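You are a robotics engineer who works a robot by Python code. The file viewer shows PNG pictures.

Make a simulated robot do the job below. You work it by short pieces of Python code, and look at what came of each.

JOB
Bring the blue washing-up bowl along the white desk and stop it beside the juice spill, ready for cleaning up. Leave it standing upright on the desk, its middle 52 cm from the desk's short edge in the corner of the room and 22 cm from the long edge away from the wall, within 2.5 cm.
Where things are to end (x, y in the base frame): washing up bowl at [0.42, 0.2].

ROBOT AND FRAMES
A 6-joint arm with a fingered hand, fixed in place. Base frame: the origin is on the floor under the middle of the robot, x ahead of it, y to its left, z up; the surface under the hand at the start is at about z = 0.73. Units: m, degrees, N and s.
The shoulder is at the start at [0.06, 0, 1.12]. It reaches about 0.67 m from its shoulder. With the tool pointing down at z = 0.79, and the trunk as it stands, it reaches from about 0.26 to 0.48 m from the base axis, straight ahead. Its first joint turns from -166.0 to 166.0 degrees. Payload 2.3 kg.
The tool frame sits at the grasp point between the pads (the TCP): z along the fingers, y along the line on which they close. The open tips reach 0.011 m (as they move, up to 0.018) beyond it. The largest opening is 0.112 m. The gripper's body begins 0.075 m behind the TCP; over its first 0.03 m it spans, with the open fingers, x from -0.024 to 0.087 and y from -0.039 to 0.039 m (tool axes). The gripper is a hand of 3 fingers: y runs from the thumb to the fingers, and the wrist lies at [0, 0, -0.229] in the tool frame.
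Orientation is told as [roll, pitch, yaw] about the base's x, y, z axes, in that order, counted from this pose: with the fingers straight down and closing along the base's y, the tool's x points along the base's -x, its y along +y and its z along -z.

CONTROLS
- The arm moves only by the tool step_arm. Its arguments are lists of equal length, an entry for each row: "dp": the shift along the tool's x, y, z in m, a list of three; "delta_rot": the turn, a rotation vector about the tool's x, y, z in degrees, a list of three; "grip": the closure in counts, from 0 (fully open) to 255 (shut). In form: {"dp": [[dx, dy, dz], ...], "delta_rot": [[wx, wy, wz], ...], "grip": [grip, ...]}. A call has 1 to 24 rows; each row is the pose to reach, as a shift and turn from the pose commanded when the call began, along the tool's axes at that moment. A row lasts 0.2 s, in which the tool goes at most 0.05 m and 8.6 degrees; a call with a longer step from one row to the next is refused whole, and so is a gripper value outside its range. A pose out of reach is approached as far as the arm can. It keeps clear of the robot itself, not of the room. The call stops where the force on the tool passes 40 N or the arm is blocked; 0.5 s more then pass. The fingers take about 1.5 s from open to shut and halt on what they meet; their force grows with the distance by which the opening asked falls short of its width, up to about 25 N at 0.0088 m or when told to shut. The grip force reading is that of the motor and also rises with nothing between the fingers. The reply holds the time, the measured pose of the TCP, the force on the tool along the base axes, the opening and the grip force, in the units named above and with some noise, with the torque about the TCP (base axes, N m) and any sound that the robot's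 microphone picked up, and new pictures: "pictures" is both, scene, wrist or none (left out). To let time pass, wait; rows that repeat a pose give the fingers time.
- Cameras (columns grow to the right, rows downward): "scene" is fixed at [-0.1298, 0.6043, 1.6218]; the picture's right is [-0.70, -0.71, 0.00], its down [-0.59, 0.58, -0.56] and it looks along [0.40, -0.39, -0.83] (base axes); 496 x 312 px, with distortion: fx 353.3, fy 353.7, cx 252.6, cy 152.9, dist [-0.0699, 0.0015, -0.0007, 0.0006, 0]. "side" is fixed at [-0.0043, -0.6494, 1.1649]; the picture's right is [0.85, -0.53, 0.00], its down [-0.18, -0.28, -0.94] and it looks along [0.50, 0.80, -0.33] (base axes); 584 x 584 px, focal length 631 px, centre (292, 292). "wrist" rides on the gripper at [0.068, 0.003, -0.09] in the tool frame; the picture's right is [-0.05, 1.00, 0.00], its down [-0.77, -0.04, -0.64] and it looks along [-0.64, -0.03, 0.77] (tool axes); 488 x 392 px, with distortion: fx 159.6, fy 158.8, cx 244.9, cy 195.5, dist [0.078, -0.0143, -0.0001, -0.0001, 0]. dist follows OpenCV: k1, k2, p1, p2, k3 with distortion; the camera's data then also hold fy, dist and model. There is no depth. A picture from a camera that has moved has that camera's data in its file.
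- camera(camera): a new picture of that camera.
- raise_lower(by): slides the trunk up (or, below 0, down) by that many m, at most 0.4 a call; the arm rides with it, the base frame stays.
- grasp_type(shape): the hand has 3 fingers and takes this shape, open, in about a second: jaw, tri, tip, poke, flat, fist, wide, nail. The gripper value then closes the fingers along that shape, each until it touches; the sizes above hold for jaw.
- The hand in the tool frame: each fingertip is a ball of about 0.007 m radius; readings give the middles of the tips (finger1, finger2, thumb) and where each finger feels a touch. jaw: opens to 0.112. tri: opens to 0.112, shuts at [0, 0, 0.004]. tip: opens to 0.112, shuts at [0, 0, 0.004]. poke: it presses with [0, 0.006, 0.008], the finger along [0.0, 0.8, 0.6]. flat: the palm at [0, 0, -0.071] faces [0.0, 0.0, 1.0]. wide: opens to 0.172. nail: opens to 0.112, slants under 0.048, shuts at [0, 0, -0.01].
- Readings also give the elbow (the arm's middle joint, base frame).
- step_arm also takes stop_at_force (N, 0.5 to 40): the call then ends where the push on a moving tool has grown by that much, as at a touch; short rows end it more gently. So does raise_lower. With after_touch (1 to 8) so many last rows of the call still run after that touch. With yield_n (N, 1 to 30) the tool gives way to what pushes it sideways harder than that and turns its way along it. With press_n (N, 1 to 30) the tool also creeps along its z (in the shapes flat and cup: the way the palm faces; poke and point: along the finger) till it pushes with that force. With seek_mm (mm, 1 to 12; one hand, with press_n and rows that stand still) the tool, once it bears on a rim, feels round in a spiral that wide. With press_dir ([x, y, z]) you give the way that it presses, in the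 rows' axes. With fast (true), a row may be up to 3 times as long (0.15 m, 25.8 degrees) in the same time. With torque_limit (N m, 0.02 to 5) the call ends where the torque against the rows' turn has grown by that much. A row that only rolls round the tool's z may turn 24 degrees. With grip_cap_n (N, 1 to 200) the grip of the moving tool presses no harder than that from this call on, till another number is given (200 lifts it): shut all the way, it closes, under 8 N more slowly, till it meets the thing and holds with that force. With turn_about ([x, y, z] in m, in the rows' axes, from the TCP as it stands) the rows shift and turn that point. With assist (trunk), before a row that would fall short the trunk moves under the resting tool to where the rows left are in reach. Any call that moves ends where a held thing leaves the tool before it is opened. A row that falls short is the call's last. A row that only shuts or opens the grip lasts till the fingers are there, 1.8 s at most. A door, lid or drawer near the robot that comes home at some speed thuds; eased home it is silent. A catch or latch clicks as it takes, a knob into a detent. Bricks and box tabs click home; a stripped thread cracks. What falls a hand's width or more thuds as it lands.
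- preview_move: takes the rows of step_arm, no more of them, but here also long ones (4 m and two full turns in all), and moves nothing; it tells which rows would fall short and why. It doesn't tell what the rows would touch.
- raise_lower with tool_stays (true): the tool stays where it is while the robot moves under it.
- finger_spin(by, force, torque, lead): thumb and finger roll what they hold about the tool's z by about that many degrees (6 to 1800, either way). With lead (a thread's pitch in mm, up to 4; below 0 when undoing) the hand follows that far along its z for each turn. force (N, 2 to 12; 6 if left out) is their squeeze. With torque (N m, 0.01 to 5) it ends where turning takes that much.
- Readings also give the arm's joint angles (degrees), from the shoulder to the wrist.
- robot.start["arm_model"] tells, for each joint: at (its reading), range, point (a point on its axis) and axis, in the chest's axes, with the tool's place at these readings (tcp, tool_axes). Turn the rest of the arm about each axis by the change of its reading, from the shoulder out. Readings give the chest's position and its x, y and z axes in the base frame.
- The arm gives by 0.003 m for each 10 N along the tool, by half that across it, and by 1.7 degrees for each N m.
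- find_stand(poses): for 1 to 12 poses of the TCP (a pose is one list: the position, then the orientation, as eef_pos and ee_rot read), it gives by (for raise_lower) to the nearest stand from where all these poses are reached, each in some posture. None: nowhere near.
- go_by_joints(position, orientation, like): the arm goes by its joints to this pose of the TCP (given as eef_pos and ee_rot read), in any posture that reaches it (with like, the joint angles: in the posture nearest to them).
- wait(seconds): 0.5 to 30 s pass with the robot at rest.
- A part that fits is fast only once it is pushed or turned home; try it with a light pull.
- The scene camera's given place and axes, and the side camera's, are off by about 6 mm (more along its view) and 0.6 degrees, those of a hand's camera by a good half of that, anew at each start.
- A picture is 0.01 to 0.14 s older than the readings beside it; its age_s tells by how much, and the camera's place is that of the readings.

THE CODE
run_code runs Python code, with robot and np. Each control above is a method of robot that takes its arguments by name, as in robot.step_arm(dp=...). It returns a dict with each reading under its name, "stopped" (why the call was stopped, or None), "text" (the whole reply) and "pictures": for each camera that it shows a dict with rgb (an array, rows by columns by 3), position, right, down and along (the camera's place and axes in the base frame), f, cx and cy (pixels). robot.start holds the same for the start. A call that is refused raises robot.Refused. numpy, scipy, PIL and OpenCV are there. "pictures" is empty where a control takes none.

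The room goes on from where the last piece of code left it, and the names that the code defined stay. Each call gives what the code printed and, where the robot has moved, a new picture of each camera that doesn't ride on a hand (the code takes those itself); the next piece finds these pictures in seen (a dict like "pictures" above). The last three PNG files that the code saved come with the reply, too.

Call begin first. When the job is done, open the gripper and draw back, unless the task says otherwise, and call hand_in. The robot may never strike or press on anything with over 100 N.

Request:
begin()

```text
The code runs in /workdir/runs/start0.
time: 0.0
eef_pos: [0.3268, -0.0463, 1.015]
ee_rot: [0.0, 0.0, 0.0]
contact_force: [0.4, -0.2, -0.2]
moment: [-0.05, 0.0, -0.01]
opening: 0.1121
grasp_force: 0.0
shape: jaw
fingertips: [[0.0098, 0.0619, 0.005], [-0.0091, 0.0616, 0.005], [-0.0002, -0.0629, 0.0043]]
joint angles: [10.1, 12.8, 0.0, 111.3, -17.9, 65.6, -118.0]
elbow: [0.1362, -0.0139, 1.3363]
trunk travel left (down, up): [-0.475, 0.115]
chest position: [-0.0011, 0.0016, 1.1202]
chest axes: [[1.0, -0.0002, 0.0006], [0.0002, 1.0, -0.001], [-0.0006, 0.001, 1.0]]
at 0 s; pictures: scene, side
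```

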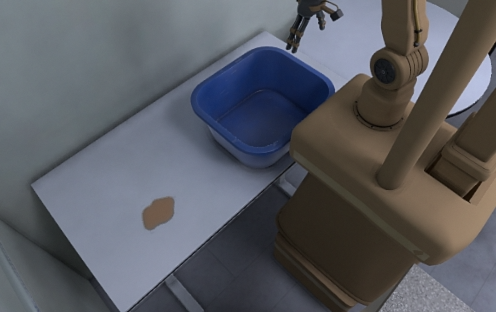

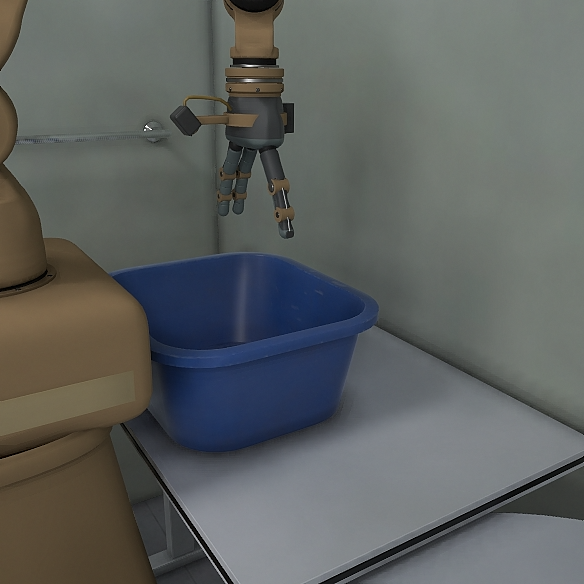

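```python
from PIL import Image
import cv2
print(robot.start.keys())
print(robot.start['arm_model'])
def save(p,name,s=2):
    im=Image.fromarray(p['rgb']); im=im.resize((im.width*s,im.height*s),Image.BICUBIC); im.save(name)
P={}
for c,s in [('scene',3),('side',2),('wrist',3)]:
    r=robot.camera(camera=c); p=r['pictures'][c]; P[c]=p
    print(c,{k:v for k,v in p.items() if k!='rgb'})
    save(p,c+'.png',s)
```

```text
dict_keys(['stopped', 'text', 'time', 'eef_pos', 'ee_rot', 'contact_force', 'moment', 'opening', 'grasp_force', 'shape', 'fingertips', 'joint angles', 'elbow', 'trunk travel left (down, up)', 'chest position', 'chest axes', 'pictures', 'arm_model'])
{'at': [10.09, 12.76, 0.0, 111.26, -17.88, 65.64, -117.96], 'range': [[-164.0, 164.0], [-84.0, 118.0], [0.0, 0.0], [2.0, 147.0], [-164.0, 164.0], [-164.0, 164.0], [-172.0, 172.0]], 'point': [[0.0605, -0.001, -0.1412], [0.0606, -0.0012, 0.0001], [0.0756, -0.0039, 0.067], [0.1393, -0.0154, 0.2165], [0.211, -0.0281, 0.2035], [0.3281, -0.0489, 0.1231], [0.3281, -0.0488, 0.0531]], 'axis': [[-0.0006, 0.001, -1.0], [0.1752, 0.9845, 0.0009], [0.0, 0.0, 0.0], [0.1752, 0.9845, 0.0009], [0.8157, -0.1447, -0.5601], [0.4058, 0.7653, -0.4996], [-0.0006, 0.0011, -1.0]], 'slides': [False, False, False, False, False, False, False], 'tcp': [0.328, -0.0487, -0.1056], 'tool_axes': [[-1.0, 0.0002, 0.0006], [0.0002, 1.0, 0.0011], [-0.0006, 0.0011, -1.0]]}
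scene {'position': array([-0.1298,  0.6043,  1.6218]), 'right': array([-0.7035, -0.7107,  0.    ]), 'down': array([-0.5891,  0.5832, -0.5593]), 'along': array([ 0.3975, -0.3935, -0.829 ]), 'f': 353.3, 'cx': 252.6, 'cy': 152.9, 'fy': 353.7, 'dist': array([-0.0699,  0.0015, -0.0007,  0.0006,  0.    ]), 'model': 'radial', 'age_s': 0.1}
side {'position': array([-0.0043, -0.6494,  1.1649]), 'right': array([ 0.8497, -0.5273,  0.    ]), 'down': array([-0.1756, -0.283 , -0.9429]), 'along': array([ 0.4972,  0.8012, -0.333 ]), 'f': 631.3, 'cx': 292.0, 'cy': 292.0, 'age_s': 0.101}
wrist {'position': array([ 0.2588, -0.043 ,  1.1045]), 'right': array([ 0.0472,  0.9989, -0.003 ]), 'down': array([ 0.77  , -0.0344,  0.6372]), 'along': array([ 0.6363, -0.0324, -0.7708]), 'f': 159.6, 'cx': 244.9, 'cy': 195.5, 'fy': 158.8, 'dist': array([ 0.078 , -0.0143, -0.0001, -0.0001,  0.    ]), 'model': 'radial', 'age_s': 0.111}
at 0 s; pictures: scene.png, side.png, wrist.png
```

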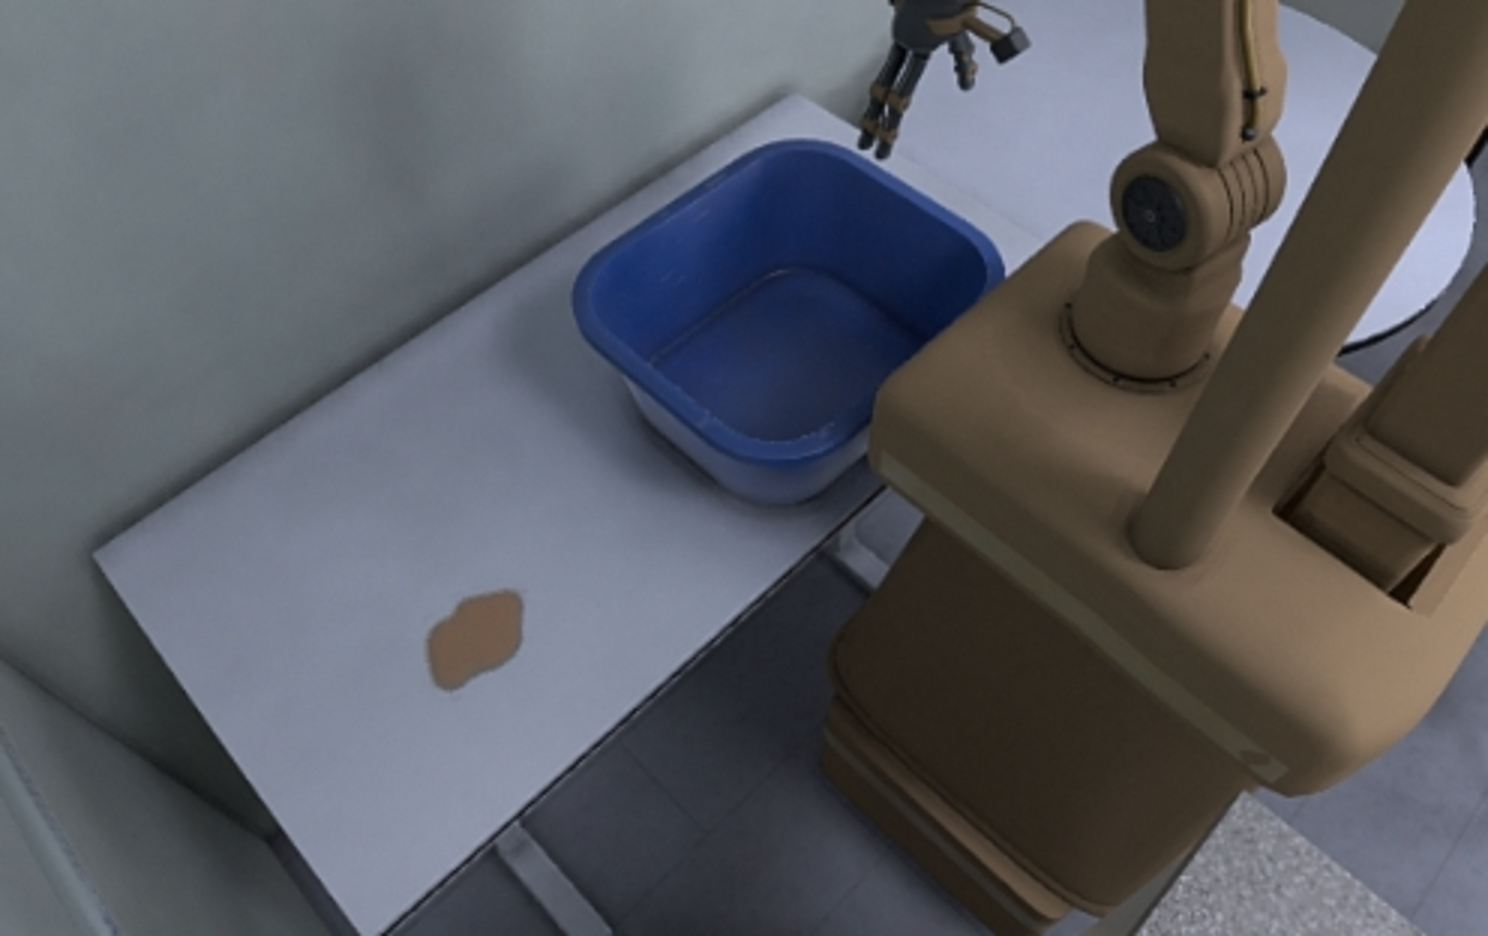

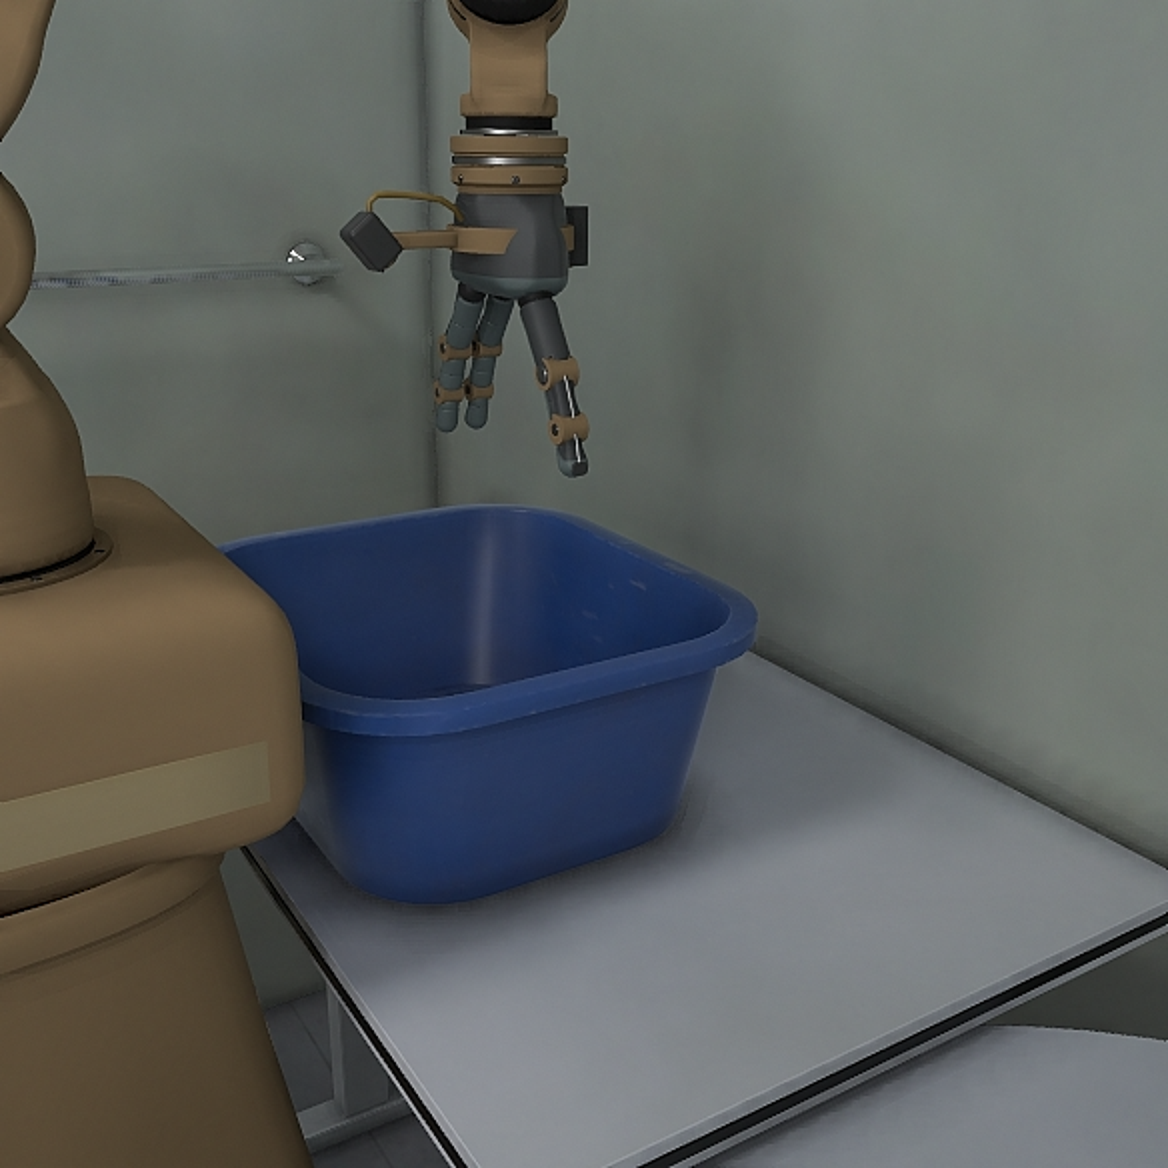

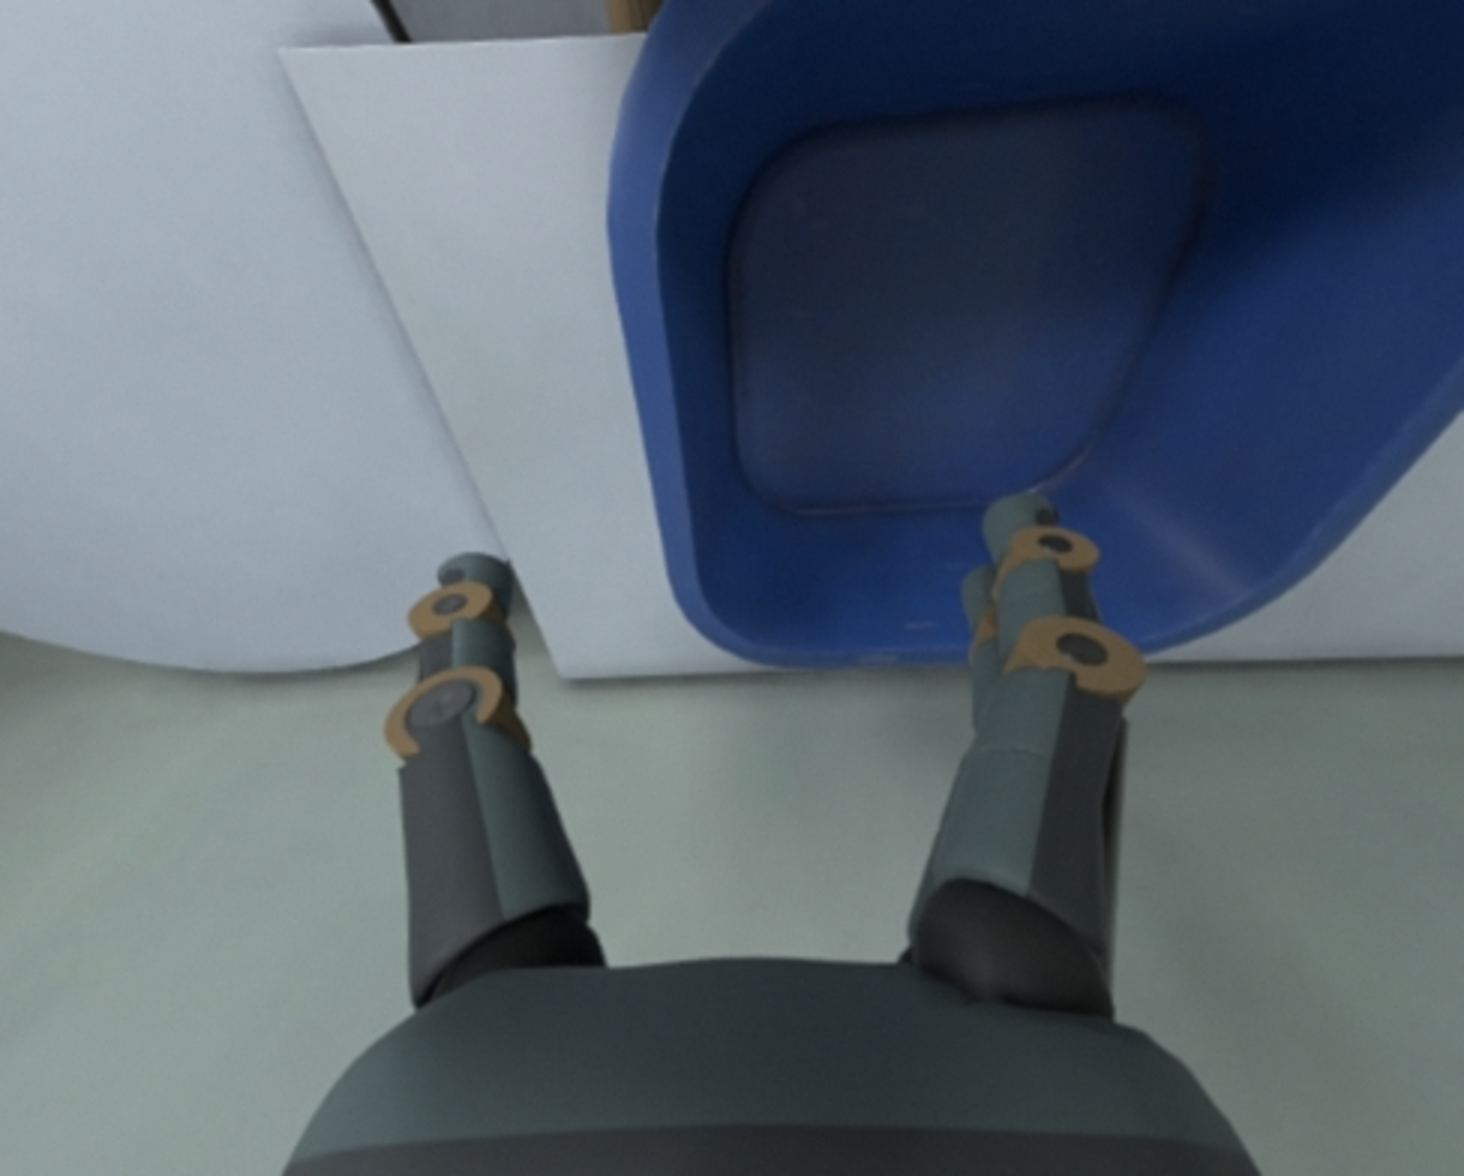

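```python
def K(p):
    return np.array([[p['f'],0,p['cx']],[0,p.get('fy',p['f']),p['cy']],[0,0,1.]]), np.array(p.get('dist',np.zeros(5)),float)
def Rm(p): return np.array([p['right'],p['down'],p['along']],float)
def ray(p,uv):
    k,d=K(p)
    uv=np.array(uv,float).reshape(-1,1,2)
    n=cv2.undistortPointsIter(uv,k,d,None,None,(cv2.TERM_CRITERIA_COUNT|cv2.TERM_CRITERIA_EPS,100,1e-9)).reshape(-1,2)
    v=np.c_[n,np.ones(len(n))]@Rm(p)
    return v
def onz(p,uv,z):
    v=ray(p,uv); o=np.array(p['position'])
    t=(z-o[2])/v[:,2]
    return o+v*t[:,None]
def proj(p,X):
    X=np.array(X,float).reshape(-1,3)
    c=(X-np.array(p['position']))@Rm(p).T
    k,d=K(p)
    uv,_=cv2.projectPoints(c,np.zeros(3),np.zeros(3),k,d)
    return uv.reshape(-1,2)
def un(uv,s): return (np.array(uv,float)+0.5)/s-0.5
np.set_printoptions(precision=4,suppress=True)
print('scene desk',onz(P['scene'],un([[93,553],[795,94],[385,935],[885,490],[365,935],[475,638]],3),0.73))
print('wrist desk',onz(P['wrist'],un([[280,48],[562,680],[640,34],[1450,657]],3),0.73))
print('side desk',onz(P['side'],un([[245,848],[465,1165],[620,1165],[1165,915],[1165,872],[752,652]],2),0.73))
rim={'scene':un([[573,300],[585,265],[680,200],[760,150],[800,139],[850,150],[930,198],[985,238],[1003,270]],3),
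'wrist':un([[645,35],[620,100],[608,220],[630,380],[665,570],[700,630],[770,665],[900,665],[1170,650],[1300,580],[1460,415]],3),
'side':un([[222,546],[300,531],[400,515],[480,504],[550,510],[650,550],[730,590],[757,615]],2)}
for z in [0.86,0.88,0.90,0.92]:
    print(z)
    for c in rim: print(c,onz(P[c],rim[c],z)[:,:2].round(3).tolist())
```

```text
scene desk [[ 0.6809  0.7262  0.73  ]
 [ 0.6822 -0.2675  0.73  ]
 [ 0.1833  0.7124  0.73  ]
 [ 0.1835  0.1172  0.73  ]
 [ 0.1944  0.7242  0.73  ]
 [ 0.3409  0.505   0.73  ]]
wrist desk [[ 0.2061 -0.27    0.73  ]
 [ 0.7024 -0.2725  0.73  ]
 [ 0.206  -0.0894  0.73  ]
 [ 0.6948  0.6753  0.73  ]]
side desk [[ 0.1862  0.0762  0.73  ]
 [ 0.1864 -0.2403  0.73  ]
 [ 0.2455 -0.2771  0.73  ]
 [ 0.6272 -0.2859  0.73  ]
 [ 0.669  -0.2569  0.73  ]
 [ 0.6769  0.1629  0.73  ]]
0.86
scene [[0.495, 0.24], [0.523, 0.201], [0.525, 0.071], [0.523, -0.044], [0.505, -0.088], [0.454, -0.113], [0.344, -0.117], [0.267, -0.111], [0.226, -0.089]]
wrist [[0.225, -0.072], [0.238, -0.083], [0.27, -0.095], [0.328, -0.098], [0.444, -0.098], [0.499, -0.081], [0.539, -0.031], [0.542, 0.067], [0.531, 0.248], [0.47, 0.289], [0.37, 0.293]]
side [[0.255, 0.314], [0.322, 0.32], [0.411, 0.32], [0.485, 0.315], [0.528, 0.266], [0.538, 0.126], [0.533, 0.019], [0.518, -0.03]]
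0.88
scene [[0.478, 0.249], [0.506, 0.212], [0.508, 0.085], [0.506, -0.027], [0.488, -0.07], [0.439, -0.094], [0.332, -0.098], [0.256, -0.093], [0.217, -0.071]]
wrist [[0.227, -0.069], [0.24, -0.08], [0.269, -0.09], [0.323, -0.093], [0.429, -0.093], [0.479, -0.078], [0.516, -0.032], [0.519, 0.058], [0.509, 0.224], [0.453, 0.262], [0.361, 0.266]]
side [[0.238, 0.251], [0.3, 0.257], [0.384, 0.257], [0.453, 0.251], [0.493, 0.206], [0.502, 0.075], [0.498, -0.025], [0.483, -0.071]]
0.9
scene [[0.462, 0.259], [0.489, 0.223], [0.491, 0.099], [0.489, -0.01], [0.472, -0.051], [0.423, -0.076], [0.319, -0.079], [0.246, -0.074], [0.207, -0.053]]
wrist [[0.23, -0.067], [0.242, -0.076], [0.268, -0.086], [0.317, -0.089], [0.414, -0.089], [0.46, -0.074], [0.493, -0.033], [0.496, 0.049], [0.487, 0.2], [0.436, 0.235], [0.352, 0.238]]
side [[0.221, 0.188], [0.279, 0.193], [0.356, 0.193], [0.421, 0.188], [0.458, 0.146], [0.467, 0.024], [0.463, -0.069], [0.449, -0.112]]
0.92
scene [[0.445, 0.268], [0.471, 0.233], [0.474, 0.113], [0.471, 0.007], [0.455, -0.033], [0.408, -0.057], [0.307, -0.06], [0.235, -0.055], [0.198, -0.034]]
wrist [[0.233, -0.065], [0.243, -0.073], [0.267, -0.082], [0.311, -0.084], [0.399, -0.084], [0.44, -0.071], [0.47, -0.034], [0.473, 0.04], [0.464, 0.177], [0.418, 0.208], [0.343, 0.211]]
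side [[0.204, 0.124], [0.257, 0.129], [0.329, 0.129], [0.389, 0.125], [0.423, 0.085], [0.431, -0.026], [0.427, -0.112], [0.415, -0.152]]
at 0 s; pictures: none, as the robot has not moved
```

```python
from scipy.spatial.transform import Rotation as Rot
R0=np.diag([-1.,1,-1])
def Rtool(rpy): return Rot.from_euler('xyz',rpy,degrees=True).as_matrix()@R0
cmd={'p':np.array(robot.start['eef_pos'],float),'R':Rtool(robot.start['ee_rot']),'g':0}
def rows_to(p,rpy=None,step=0.02,astep=5,g=None,hold=0):
    p=np.array(p,float); R=cmd['R'] if rpy is None else Rtool(rpy)
    d=cmd['R'].T@(p-cmd['p']); w=Rot.from_matrix(cmd['R'].T@R).as_rotvec(degrees=True)
    n=int(max(1,np.ceil(np.linalg.norm(d)/step),np.ceil(np.linalg.norm(w)/astep)))
    g=cmd['g'] if g is None else g
    fr=[(i+1)/n for i in range(n)]+[1]*hold
    return dict(dp=[(d*f).tolist() for f in fr],delta_rot=[(w*f).tolist() for f in fr],grip=[int(g)]*len(fr)),p,R,g
def brief(r):
    print({k:r.get(k) for k in ['stopped','time','eef_pos','ee_rot','contact_force','moment','opening','grasp_force','fingertips','chest position']})
def move(p,rpy=None,step=0.02,astep=5,g=None,hold=0,full=False,**kw):
    rows,p,R,g=rows_to(p,rpy,step,astep,g,hold)
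    r=robot.step_arm(**rows,**kw)
    cmd['g']=g
    if r['stopped'] or np.linalg.norm(np.array(r['eef_pos'])-p)>0.006:
        cmd['p']=np.array(r['eef_pos'],float); cmd['R']=Rtool(r['ee_rot']); print('RESYNC'); print(r['text'])
    else:
        cmd['p']=p; cmd['R']=R
        if full: print(r['text'])
        else: brief(r)
    return r
rows,_,_,_=rows_to([0.30,0.09,1.08],[0,15,0])
print(robot.preview_move(**rows)['text'])
for pose in [[0.29,-0.085,0.86,0,0,0],[0.355,0.033,0.86,0,0,0],[0.355,0.033,1.0,0,0,0],[0.32,0.2,1.06,0,0,0]]:
    print(pose,robot.find_stand(poses=[pose])['text'])
```

```text
every row is in reach
fingertips at the last pose, as now bent (base frame): [[0.29, 0.151, 1.077], [0.309, 0.151, 1.072], [0.3, 0.026, 1.076]]
[0.29, -0.085, 0.86, 0, 0, 0] by: 0.0
[0.355, 0.033, 0.86, 0, 0, 0] by: 0.0
[0.355, 0.033, 1.0, 0, 0, 0] by: 0.0
[0.32, 0.2, 1.06, 0, 0, 0] by: 0.1
at 0 s; pictures: scene, side
```

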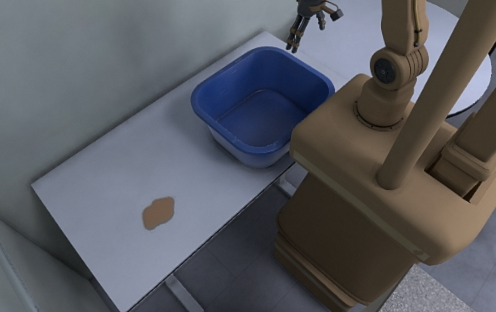

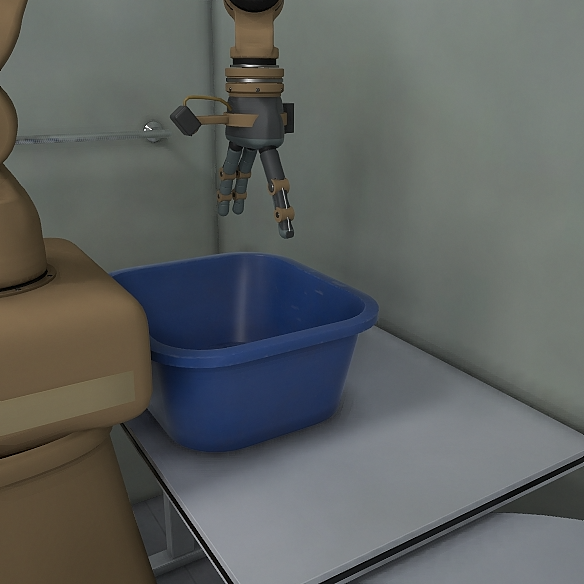

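```python
r=move([0.30,0.09,1.07],[0,15,0],hold=2)
W1=robot.camera(camera='wrist')['pictures']['wrist']; save(W1,'w1.png',3)
print({k:v for k,v in W1.items() if k!='rgb'})
```

```text
{'stopped': None, 'time': 3.2, 'eef_pos': [0.3007, 0.0876, 1.071], 'ee_rot': [-0.2, 14.9, 0.2], 'contact_force': [-0.1, -0.5, -0.5], 'moment': [-0.02, 0.0, 0.01], 'opening': 0.1121, 'grasp_force': 0.1, 'fingertips': [[0.0098, 0.0619, 0.005], [-0.0091, 0.0616, 0.005], [-0.0002, -0.0629, 0.0043]], 'chest position': [-0.001, 0.002, 1.1202]}
{'position': array([0.2577, 0.0923, 1.1759]), 'right': array([ 0.0426,  0.9989, -0.0159]), 'down': array([ 0.9085, -0.0322,  0.4165]), 'along': array([ 0.4156, -0.0322, -0.909 ]), 'f': 159.6, 'cx': 244.9, 'cy': 195.5, 'fy': 158.8, 'dist': array([ 0.078 , -0.0143, -0.0001, -0.0001,  0.    ]), 'model': 'radial', 'age_s': 0.118}
at 3 s; pictures: scene, side, w1.png
```

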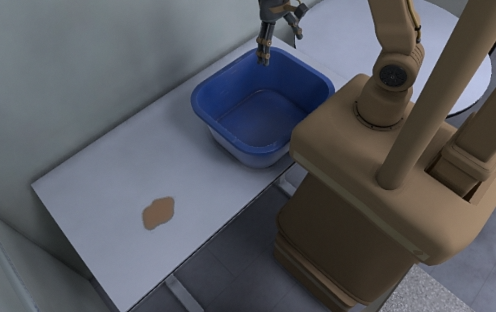

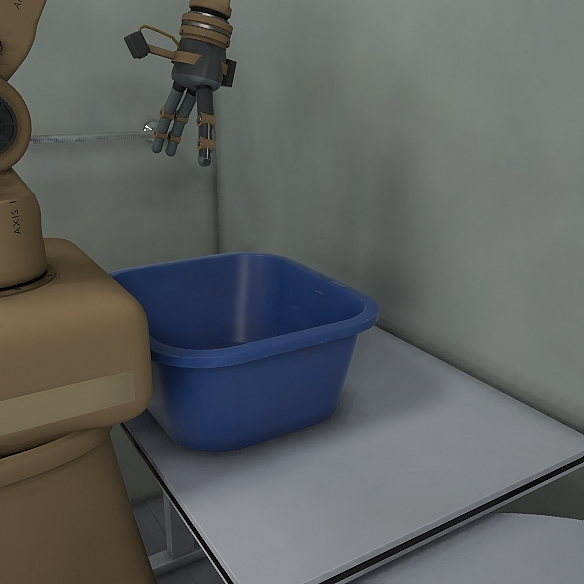

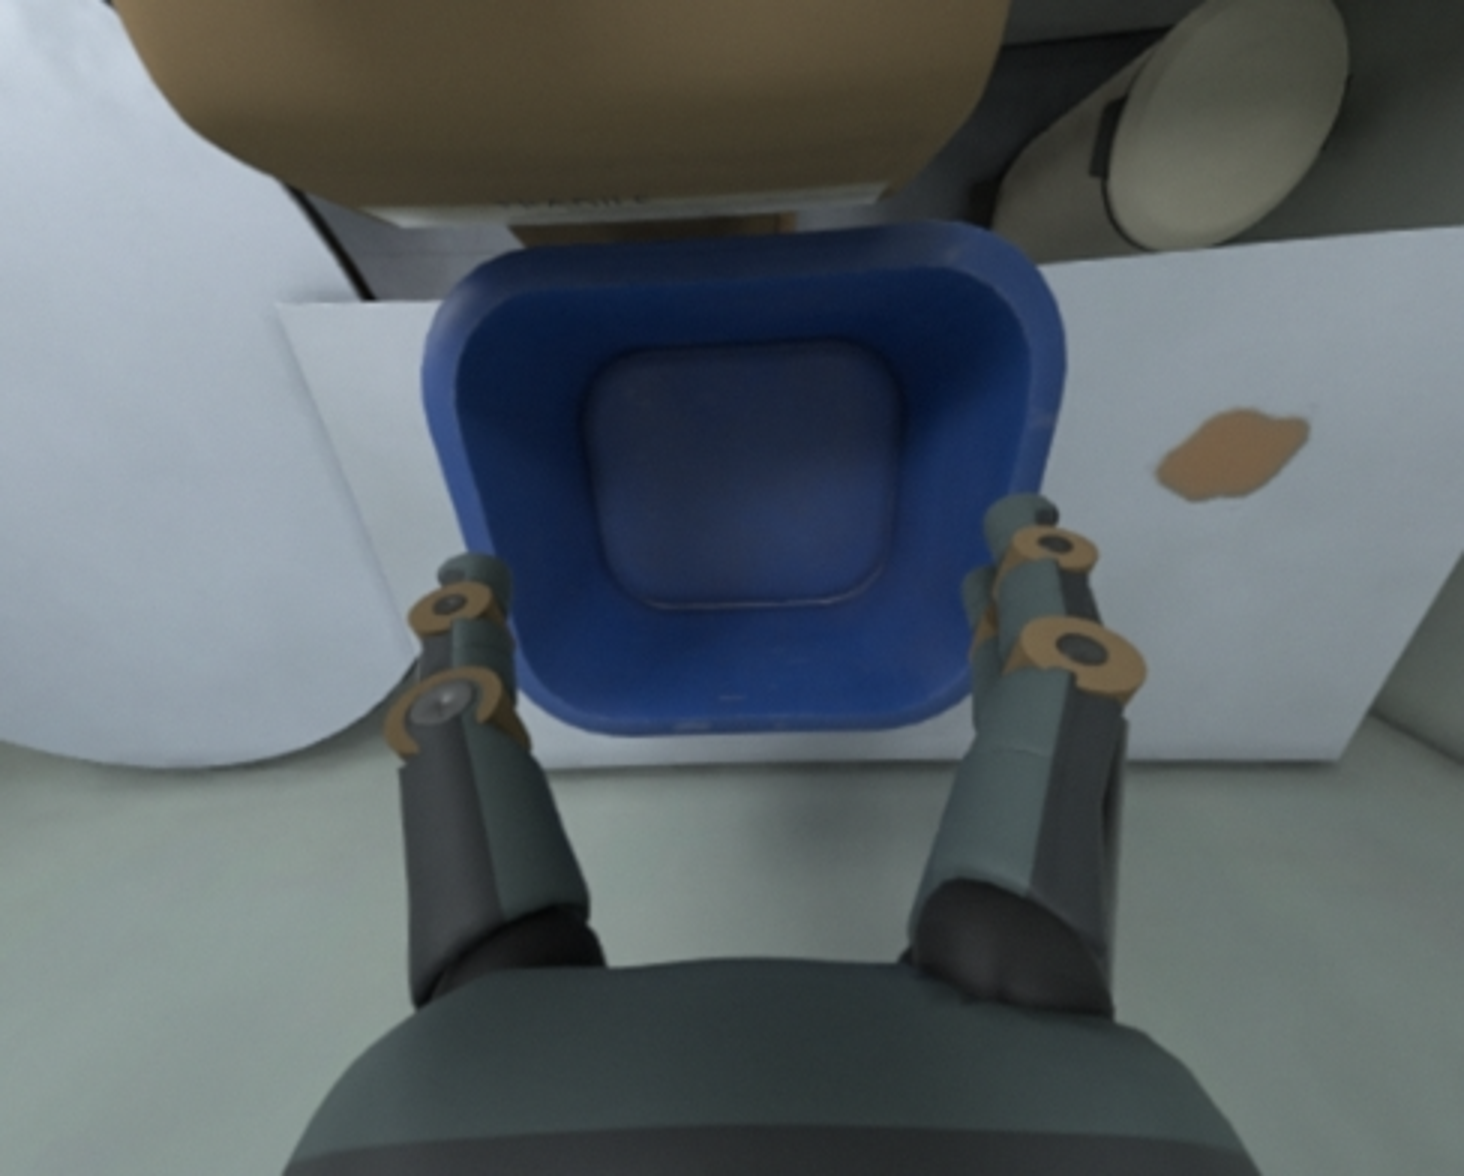

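```python
from scipy.optimize import least_squares
def sd(xy,cx,cy,yaw,a,b,r):
    c,s=np.cos(yaw),np.sin(yaw)
    d=xy-np.array([cx,cy]); u=np.abs(np.c_[c*d[:,0]+s*d[:,1],-s*d[:,0]+c*d[:,1]])-np.array([a-r,b-r])
    return np.linalg.norm(np.maximum(u,0),axis=1)+np.minimum(u.max(1),0)-r
def outline(cx,cy,yaw,a,b,r,z,n=12):
    pts=[]
    for k,(sx,sy) in enumerate([(1,1),(-1,1),(-1,-1),(1,-1)]):
        for t in np.linspace(k*np.pi/2,(k+1)*np.pi/2,n):
            pts.append([sx*(a-r)+r*np.cos(t),sy*(b-r)+r*np.sin(t)])
    pts=np.array(pts+[pts[0]]); 
    pts=np.concatenate([np.linspace(pts[i],pts[i+1],6,endpoint=False) for i in range(len(pts)-1)])
    c,s=np.cos(yaw),np.sin(yaw)
    return np.c_[cx+c*pts[:,0]-s*pts[:,1],cy+s*pts[:,0]+c*pts[:,1],np.full(len(pts),z)]
w1out=un([[422,375],[435,315],[470,272],[520,250],[600,244],[750,237],[850,228],[930,220],[990,232],[1040,272],[1066,345],[1058,420],[1042,485],[440,465],[462,540],[530,700],[570,726],[620,736],[750,733],[870,730],[930,718],[965,697]],3)
w1in=un([[456,385],[470,335],[500,303],[545,290],[700,284],[850,272],[930,266],[985,283],[1020,325],[1030,380],[1015,470],[470,470],[492,545]],3)
obs=[(P['scene'],rim['scene']),(P['wrist'],rim['wrist']),(P['side'],rim['side']),(W1,w1out)]
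def res(q,obs):
    return np.concatenate([sd(onz(p,uv,q[6])[:,:2],*q[:6]) for p,uv in obs])
for name,o in [('all',obs),('wrist',[obs[1],obs[3]])]:
    f=least_squares(res,[0.355,0.08,0,0.15,0.175,0.07,0.88],args=(o,),loss='soft_l1',f_scale=0.003)
    print(name,f.x,np.std(f.fun))
Q=f.x
print('inner',sd(onz(W1,w1in,Q[6])[:,:2],*Q[:6]))
print('desk',onz(W1,un([[277,303],[440,300],[1045,263],[1460,227],[1338,760],[1460,555],[550,768],[1155,470],[1308,428]],3),0.73))
bot=un([[582,420],[595,375],[635,347],[740,342],[840,338],[885,358],[905,410],[895,510],[880,575],[835,603],[740,607],[665,608],[620,585],[597,520]],3)
xy=onz(W1,bot,0.735)[:,:2]
fb=least_squares(lambda q:sd(xy,*q),[0.355,0.08,0,0.11,0.13,0.05]);print('bottom',fb.x,np.std(fb.fun))
def overlay(p,q,name,s=3,extra=[]):
    im=np.array(Image.fromarray(p['rgb']).resize((p['rgb'].shape[1]*s,p['rgb'].shape[0]*s),Image.BICUBIC))
    for X in [outline(*q)]+extra:
        for u in (proj(p,X)+0.5)*s-0.5:
            if np.all(np.abs(u)<5000): cv2.circle(im,(int(round(u[0])),int(round(u[1]))),1,(255,60,60),-1)
    Image.fromarray(im).save(name)
overlay(P['side'],Q,'o1.png',2);overlay(P['scene'],Q,'o2.png',3)
```

```text
all [0.3596 0.0871 0.001  0.1591 0.1823 0.0865 0.8762] 0.004393622315114748
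wrist [0.3611 0.0876 0.0041 0.1602 0.1808 0.0867 0.8779] 0.0007345340578779521
inner [-0.0188 -0.0179 -0.0174 -0.0181 -0.0184 -0.0175 -0.0174 -0.0176 -0.0179
 -0.0182 -0.0171 -0.0175 -0.0176]
desk [[ 0.2064 -0.2672  0.73  ]
 [ 0.2056 -0.1436  0.73  ]
 [ 0.2029  0.318   0.73  ]
 [ 0.2033  0.5904  0.73  ]
 [ 0.6927  0.7244  0.73  ]
 [ 0.4525  0.7206  0.73  ]
 [ 0.6966 -0.1601  0.73  ]
 [ 0.3617  0.4456  0.73  ]
 [ 0.3341  0.5506  0.73  ]]
bottom [ 0.3614  0.0886 -0.007   0.1205  0.1396  0.0654] 0.00049377824786591
at 3 s; pictures: o1.png, o2.png
```

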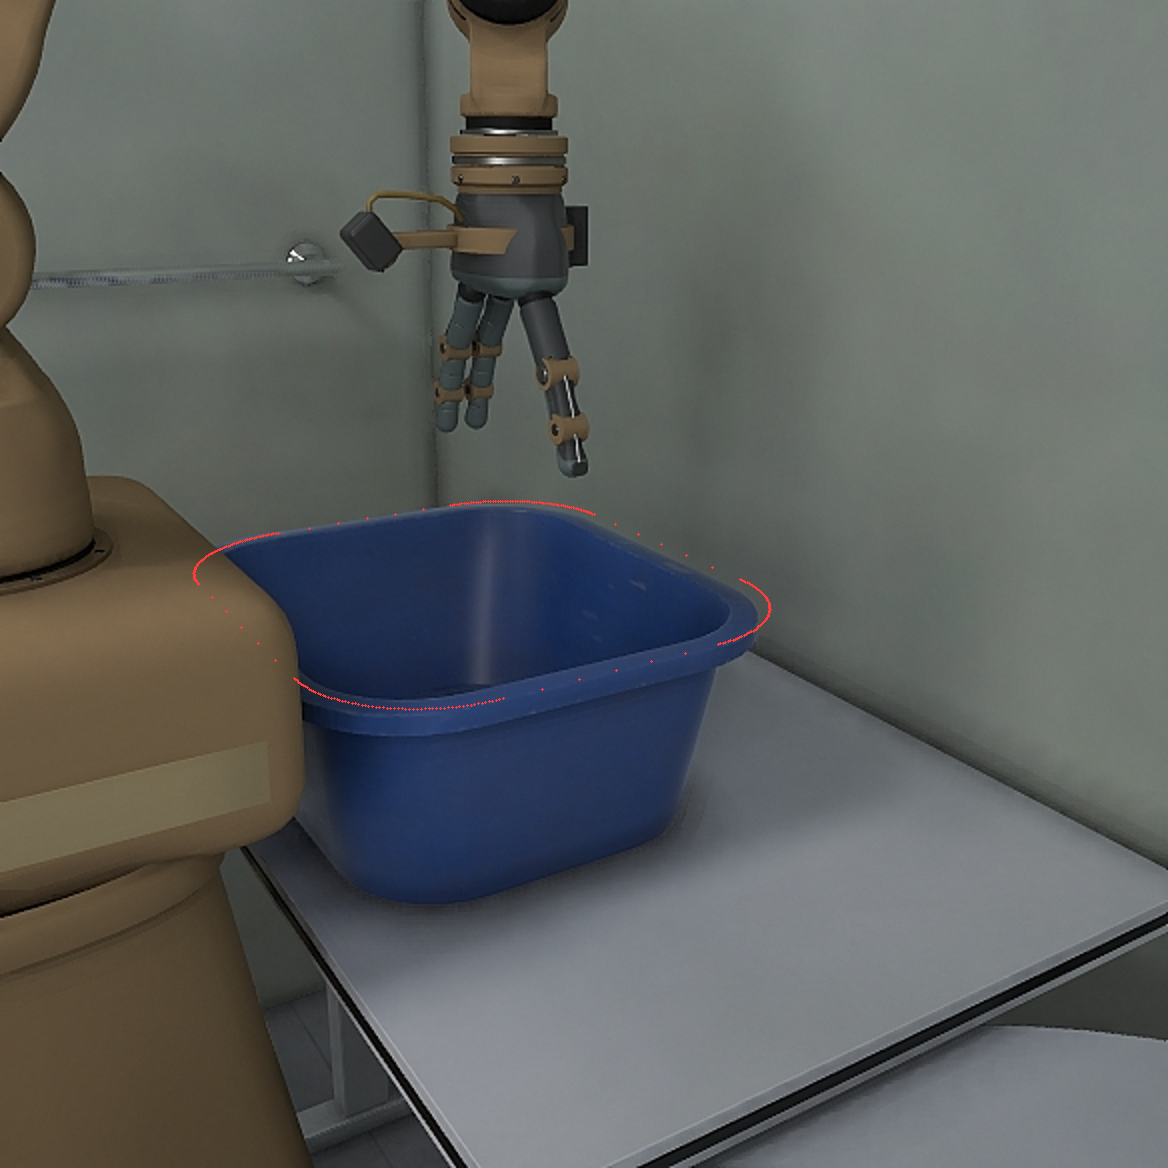

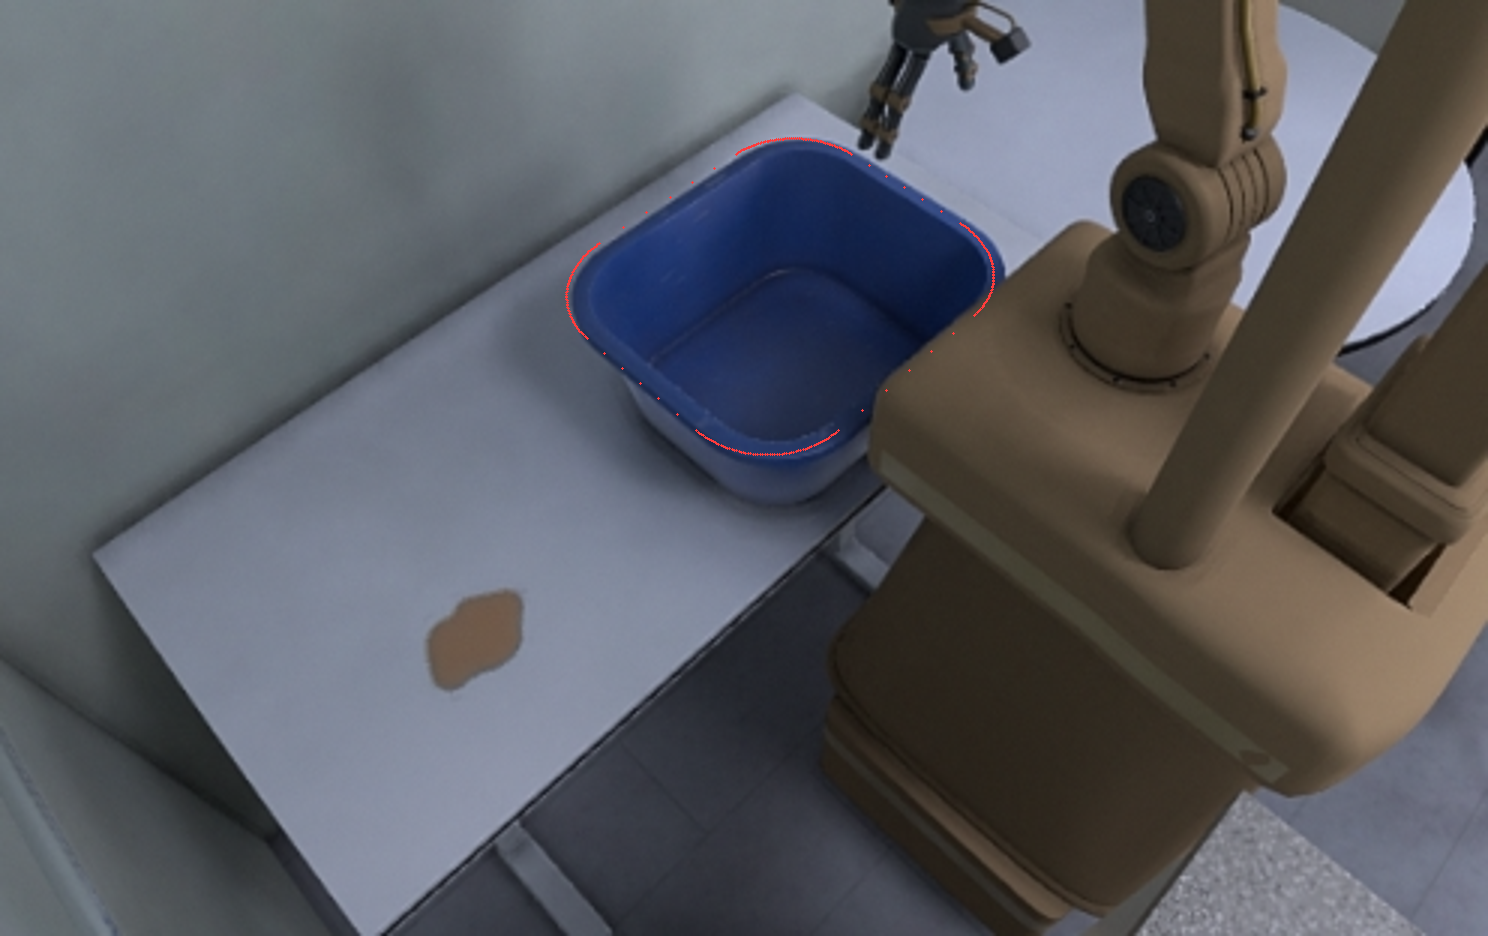

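```python
r=move([0.308,-0.084,0.99],[0,0,0],g=100)
r=move([0.308,-0.084,0.915],[0,0,0],step=0.012,hold=3,stop_at_force=5)
def crop(p,box,name,s=4):
    im=Image.fromarray(p['rgb']).crop(box); im.resize((im.width*s,im.height*s),Image.BICUBIC).save(name)
W2=robot.camera(camera='wrist')['pictures']['wrist']; overlay(W2,Q,'w2.png',2)
S=robot.camera(camera='side')['pictures']['side']; crop(S,(130,180,400,460),'s2.png')
```

```text
{'stopped': None, 'time': 5.7, 'eef_pos': [0.3069, -0.0855, 0.9887], 'ee_rot': [0.1, 0.2, -0.1], 'contact_force': [-0.7, 1.0, -0.4], 'moment': [-0.02, 0.02, -0.01], 'opening': 0.0673, 'grasp_force': 0.1, 'fingertips': [[0.0095, 0.0413, 0.0061], [-0.0098, 0.0406, 0.0053], [-0.0002, -0.0406, 0.0023]], 'chest position': [-0.0011, 0.0013, 1.1202]}
{'stopped': None, 'time': 9.5, 'eef_pos': [0.3083, -0.0856, 0.9138], 'ee_rot': [-0.2, 0.1, -0.1], 'contact_force': [-0.2, -0.5, -0.4], 'moment': [0.02, 0.0, 0.01], 'opening': 0.0673, 'grasp_force': 0.1, 'fingertips': [[0.0095, 0.0413, 0.0061], [-0.0098, 0.0406, 0.0053], [-0.0002, -0.0406, 0.0023]], 'chest position': [-0.001, 0.0014, 1.1202]}
at 10 s; pictures: scene, side, w2.png, s2.png
```

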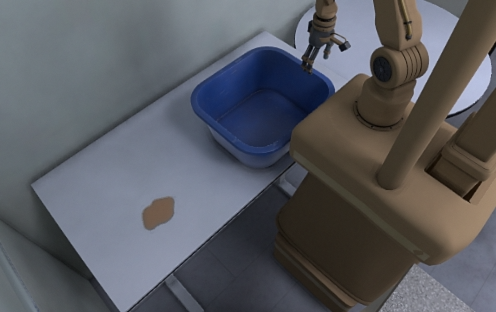

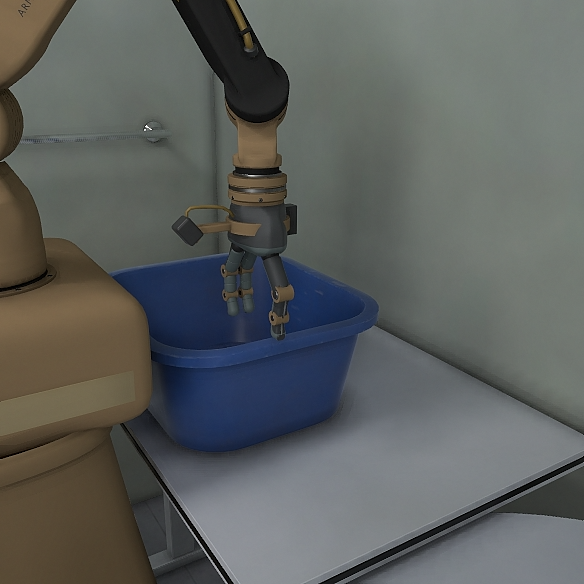

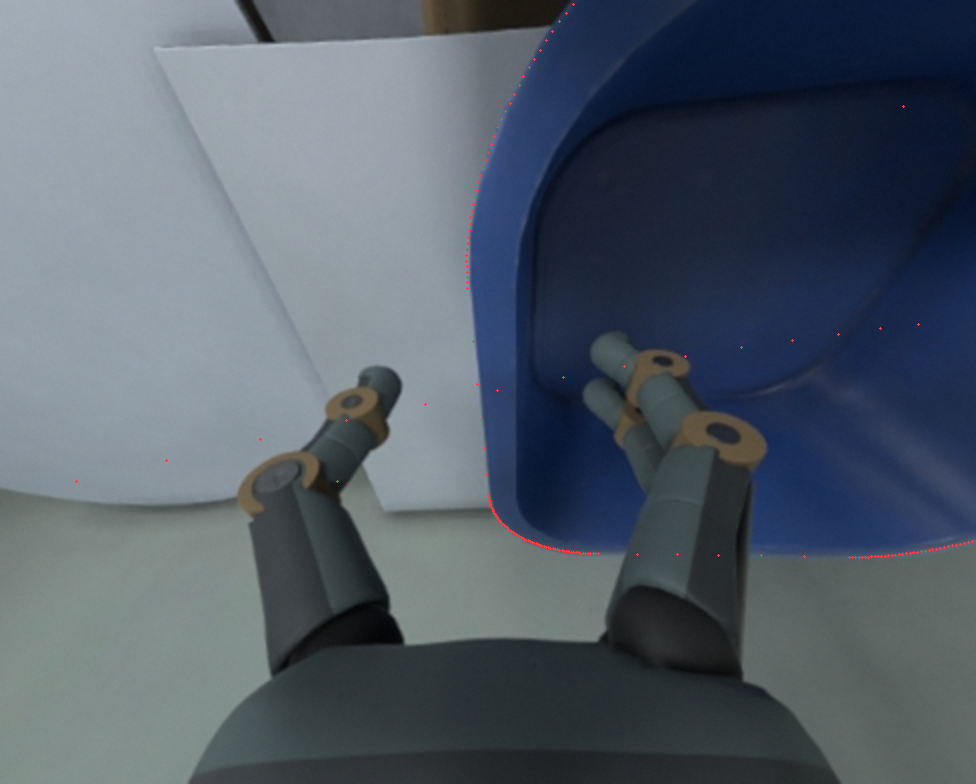

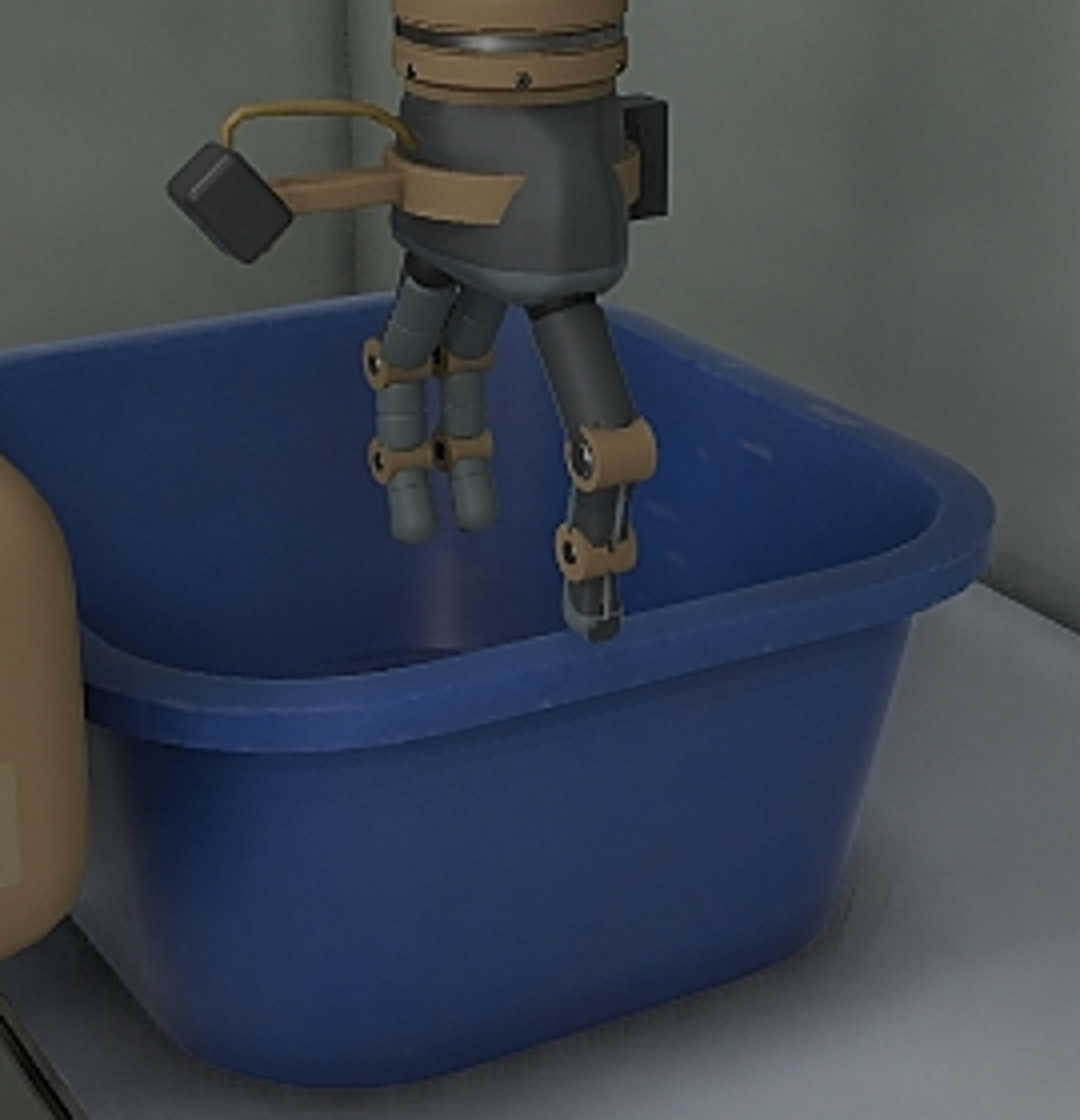

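```python
r=move([0.308,-0.083,0.875],[0,0,0],step=0.008,hold=2,stop_at_force=4)
if not r['stopped']:
    r=move(cmd['p'],g=180,hold=1,grip_cap_n=14)
    r=move(cmd['p'],g=255,hold=4,grip_cap_n=14,full=True)
W3=robot.camera(camera='wrist')['pictures']['wrist']; overlay(W3,Q,'w3.png',2)
S=robot.camera(camera='side')['pictures']['side']; crop(S,(130,180,400,460),'s2.png')
```

```text
{'stopped': None, 'time': 11.7, 'eef_pos': [0.3092, -0.0849, 0.8752], 'ee_rot': [-0.2, 0.1, -0.1], 'contact_force': [-0.9, -0.2, -0.5], 'moment': [0.0, 0.04, 0.01], 'opening': 0.0673, 'grasp_force': 0.0, 'fingertips': [[0.0095, 0.0413, 0.0061], [-0.0098, 0.0406, 0.0053], [-0.0002, -0.0406, 0.0023]], 'chest position': [-0.001, 0.0014, 1.1202]}
{'stopped': None, 'time': 13.4, 'eef_pos': [0.3092, -0.0849, 0.8753], 'ee_rot': [-0.2, 0.1, -0.1], 'contact_force': [-0.2, -0.1, 0.1], 'moment': [-0.01, 0.04, -0.02], 'opening': 0.0325, 'grasp_force': 0.2, 'fingertips': [[0.0101, 0.0218, 0.0046], [-0.0108, 0.0215, 0.0045], [0.0006, -0.024, 0.0034]], 'chest position': [-0.001, 0.0014, 1.1202]}
time: 15.4
eef_pos: [0.3092, -0.0844, 0.875]
ee_rot: [-0.2, 0.1, -0.1]
contact_force: [0.0, 1.2, -0.7]
mean force: [0.19, 1.07, -0.02]
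moment: [0.06, 0.01, 0.01]
opening: 0.0177
grasp_force: 13.8
shape: jaw
fingertips: [[0.0099, 0.0165, 0.0037], [-0.0103, 0.0158, 0.0036], [0.0001, -0.0138, 0.0026]]
touch: [[0.0098, 0.0109, 0.0046], [-0.0102, 0.0115, 0.005], [-0.0004, -0.0089, 0.0021]]
joint angles: [18.7, 35.7, 0.0, 122.8, -6.7, 25.1, -114.7]
elbow: [0.2091, -0.0478, 1.2877]
joints allow a turn about the tool's z of: [290.0, -60.0]
trunk travel left (down, up): [-0.475, 0.115]
chest position: [-0.0009, 0.0017, 1.1202]
chest axes: [[1.0, 0.0, 0.0004], [0.0, 1.0, -0.0012], [-0.0004, 0.0012, 1.0]]
at 15 s; pictures: scene, side, w3.png, s2.png
```

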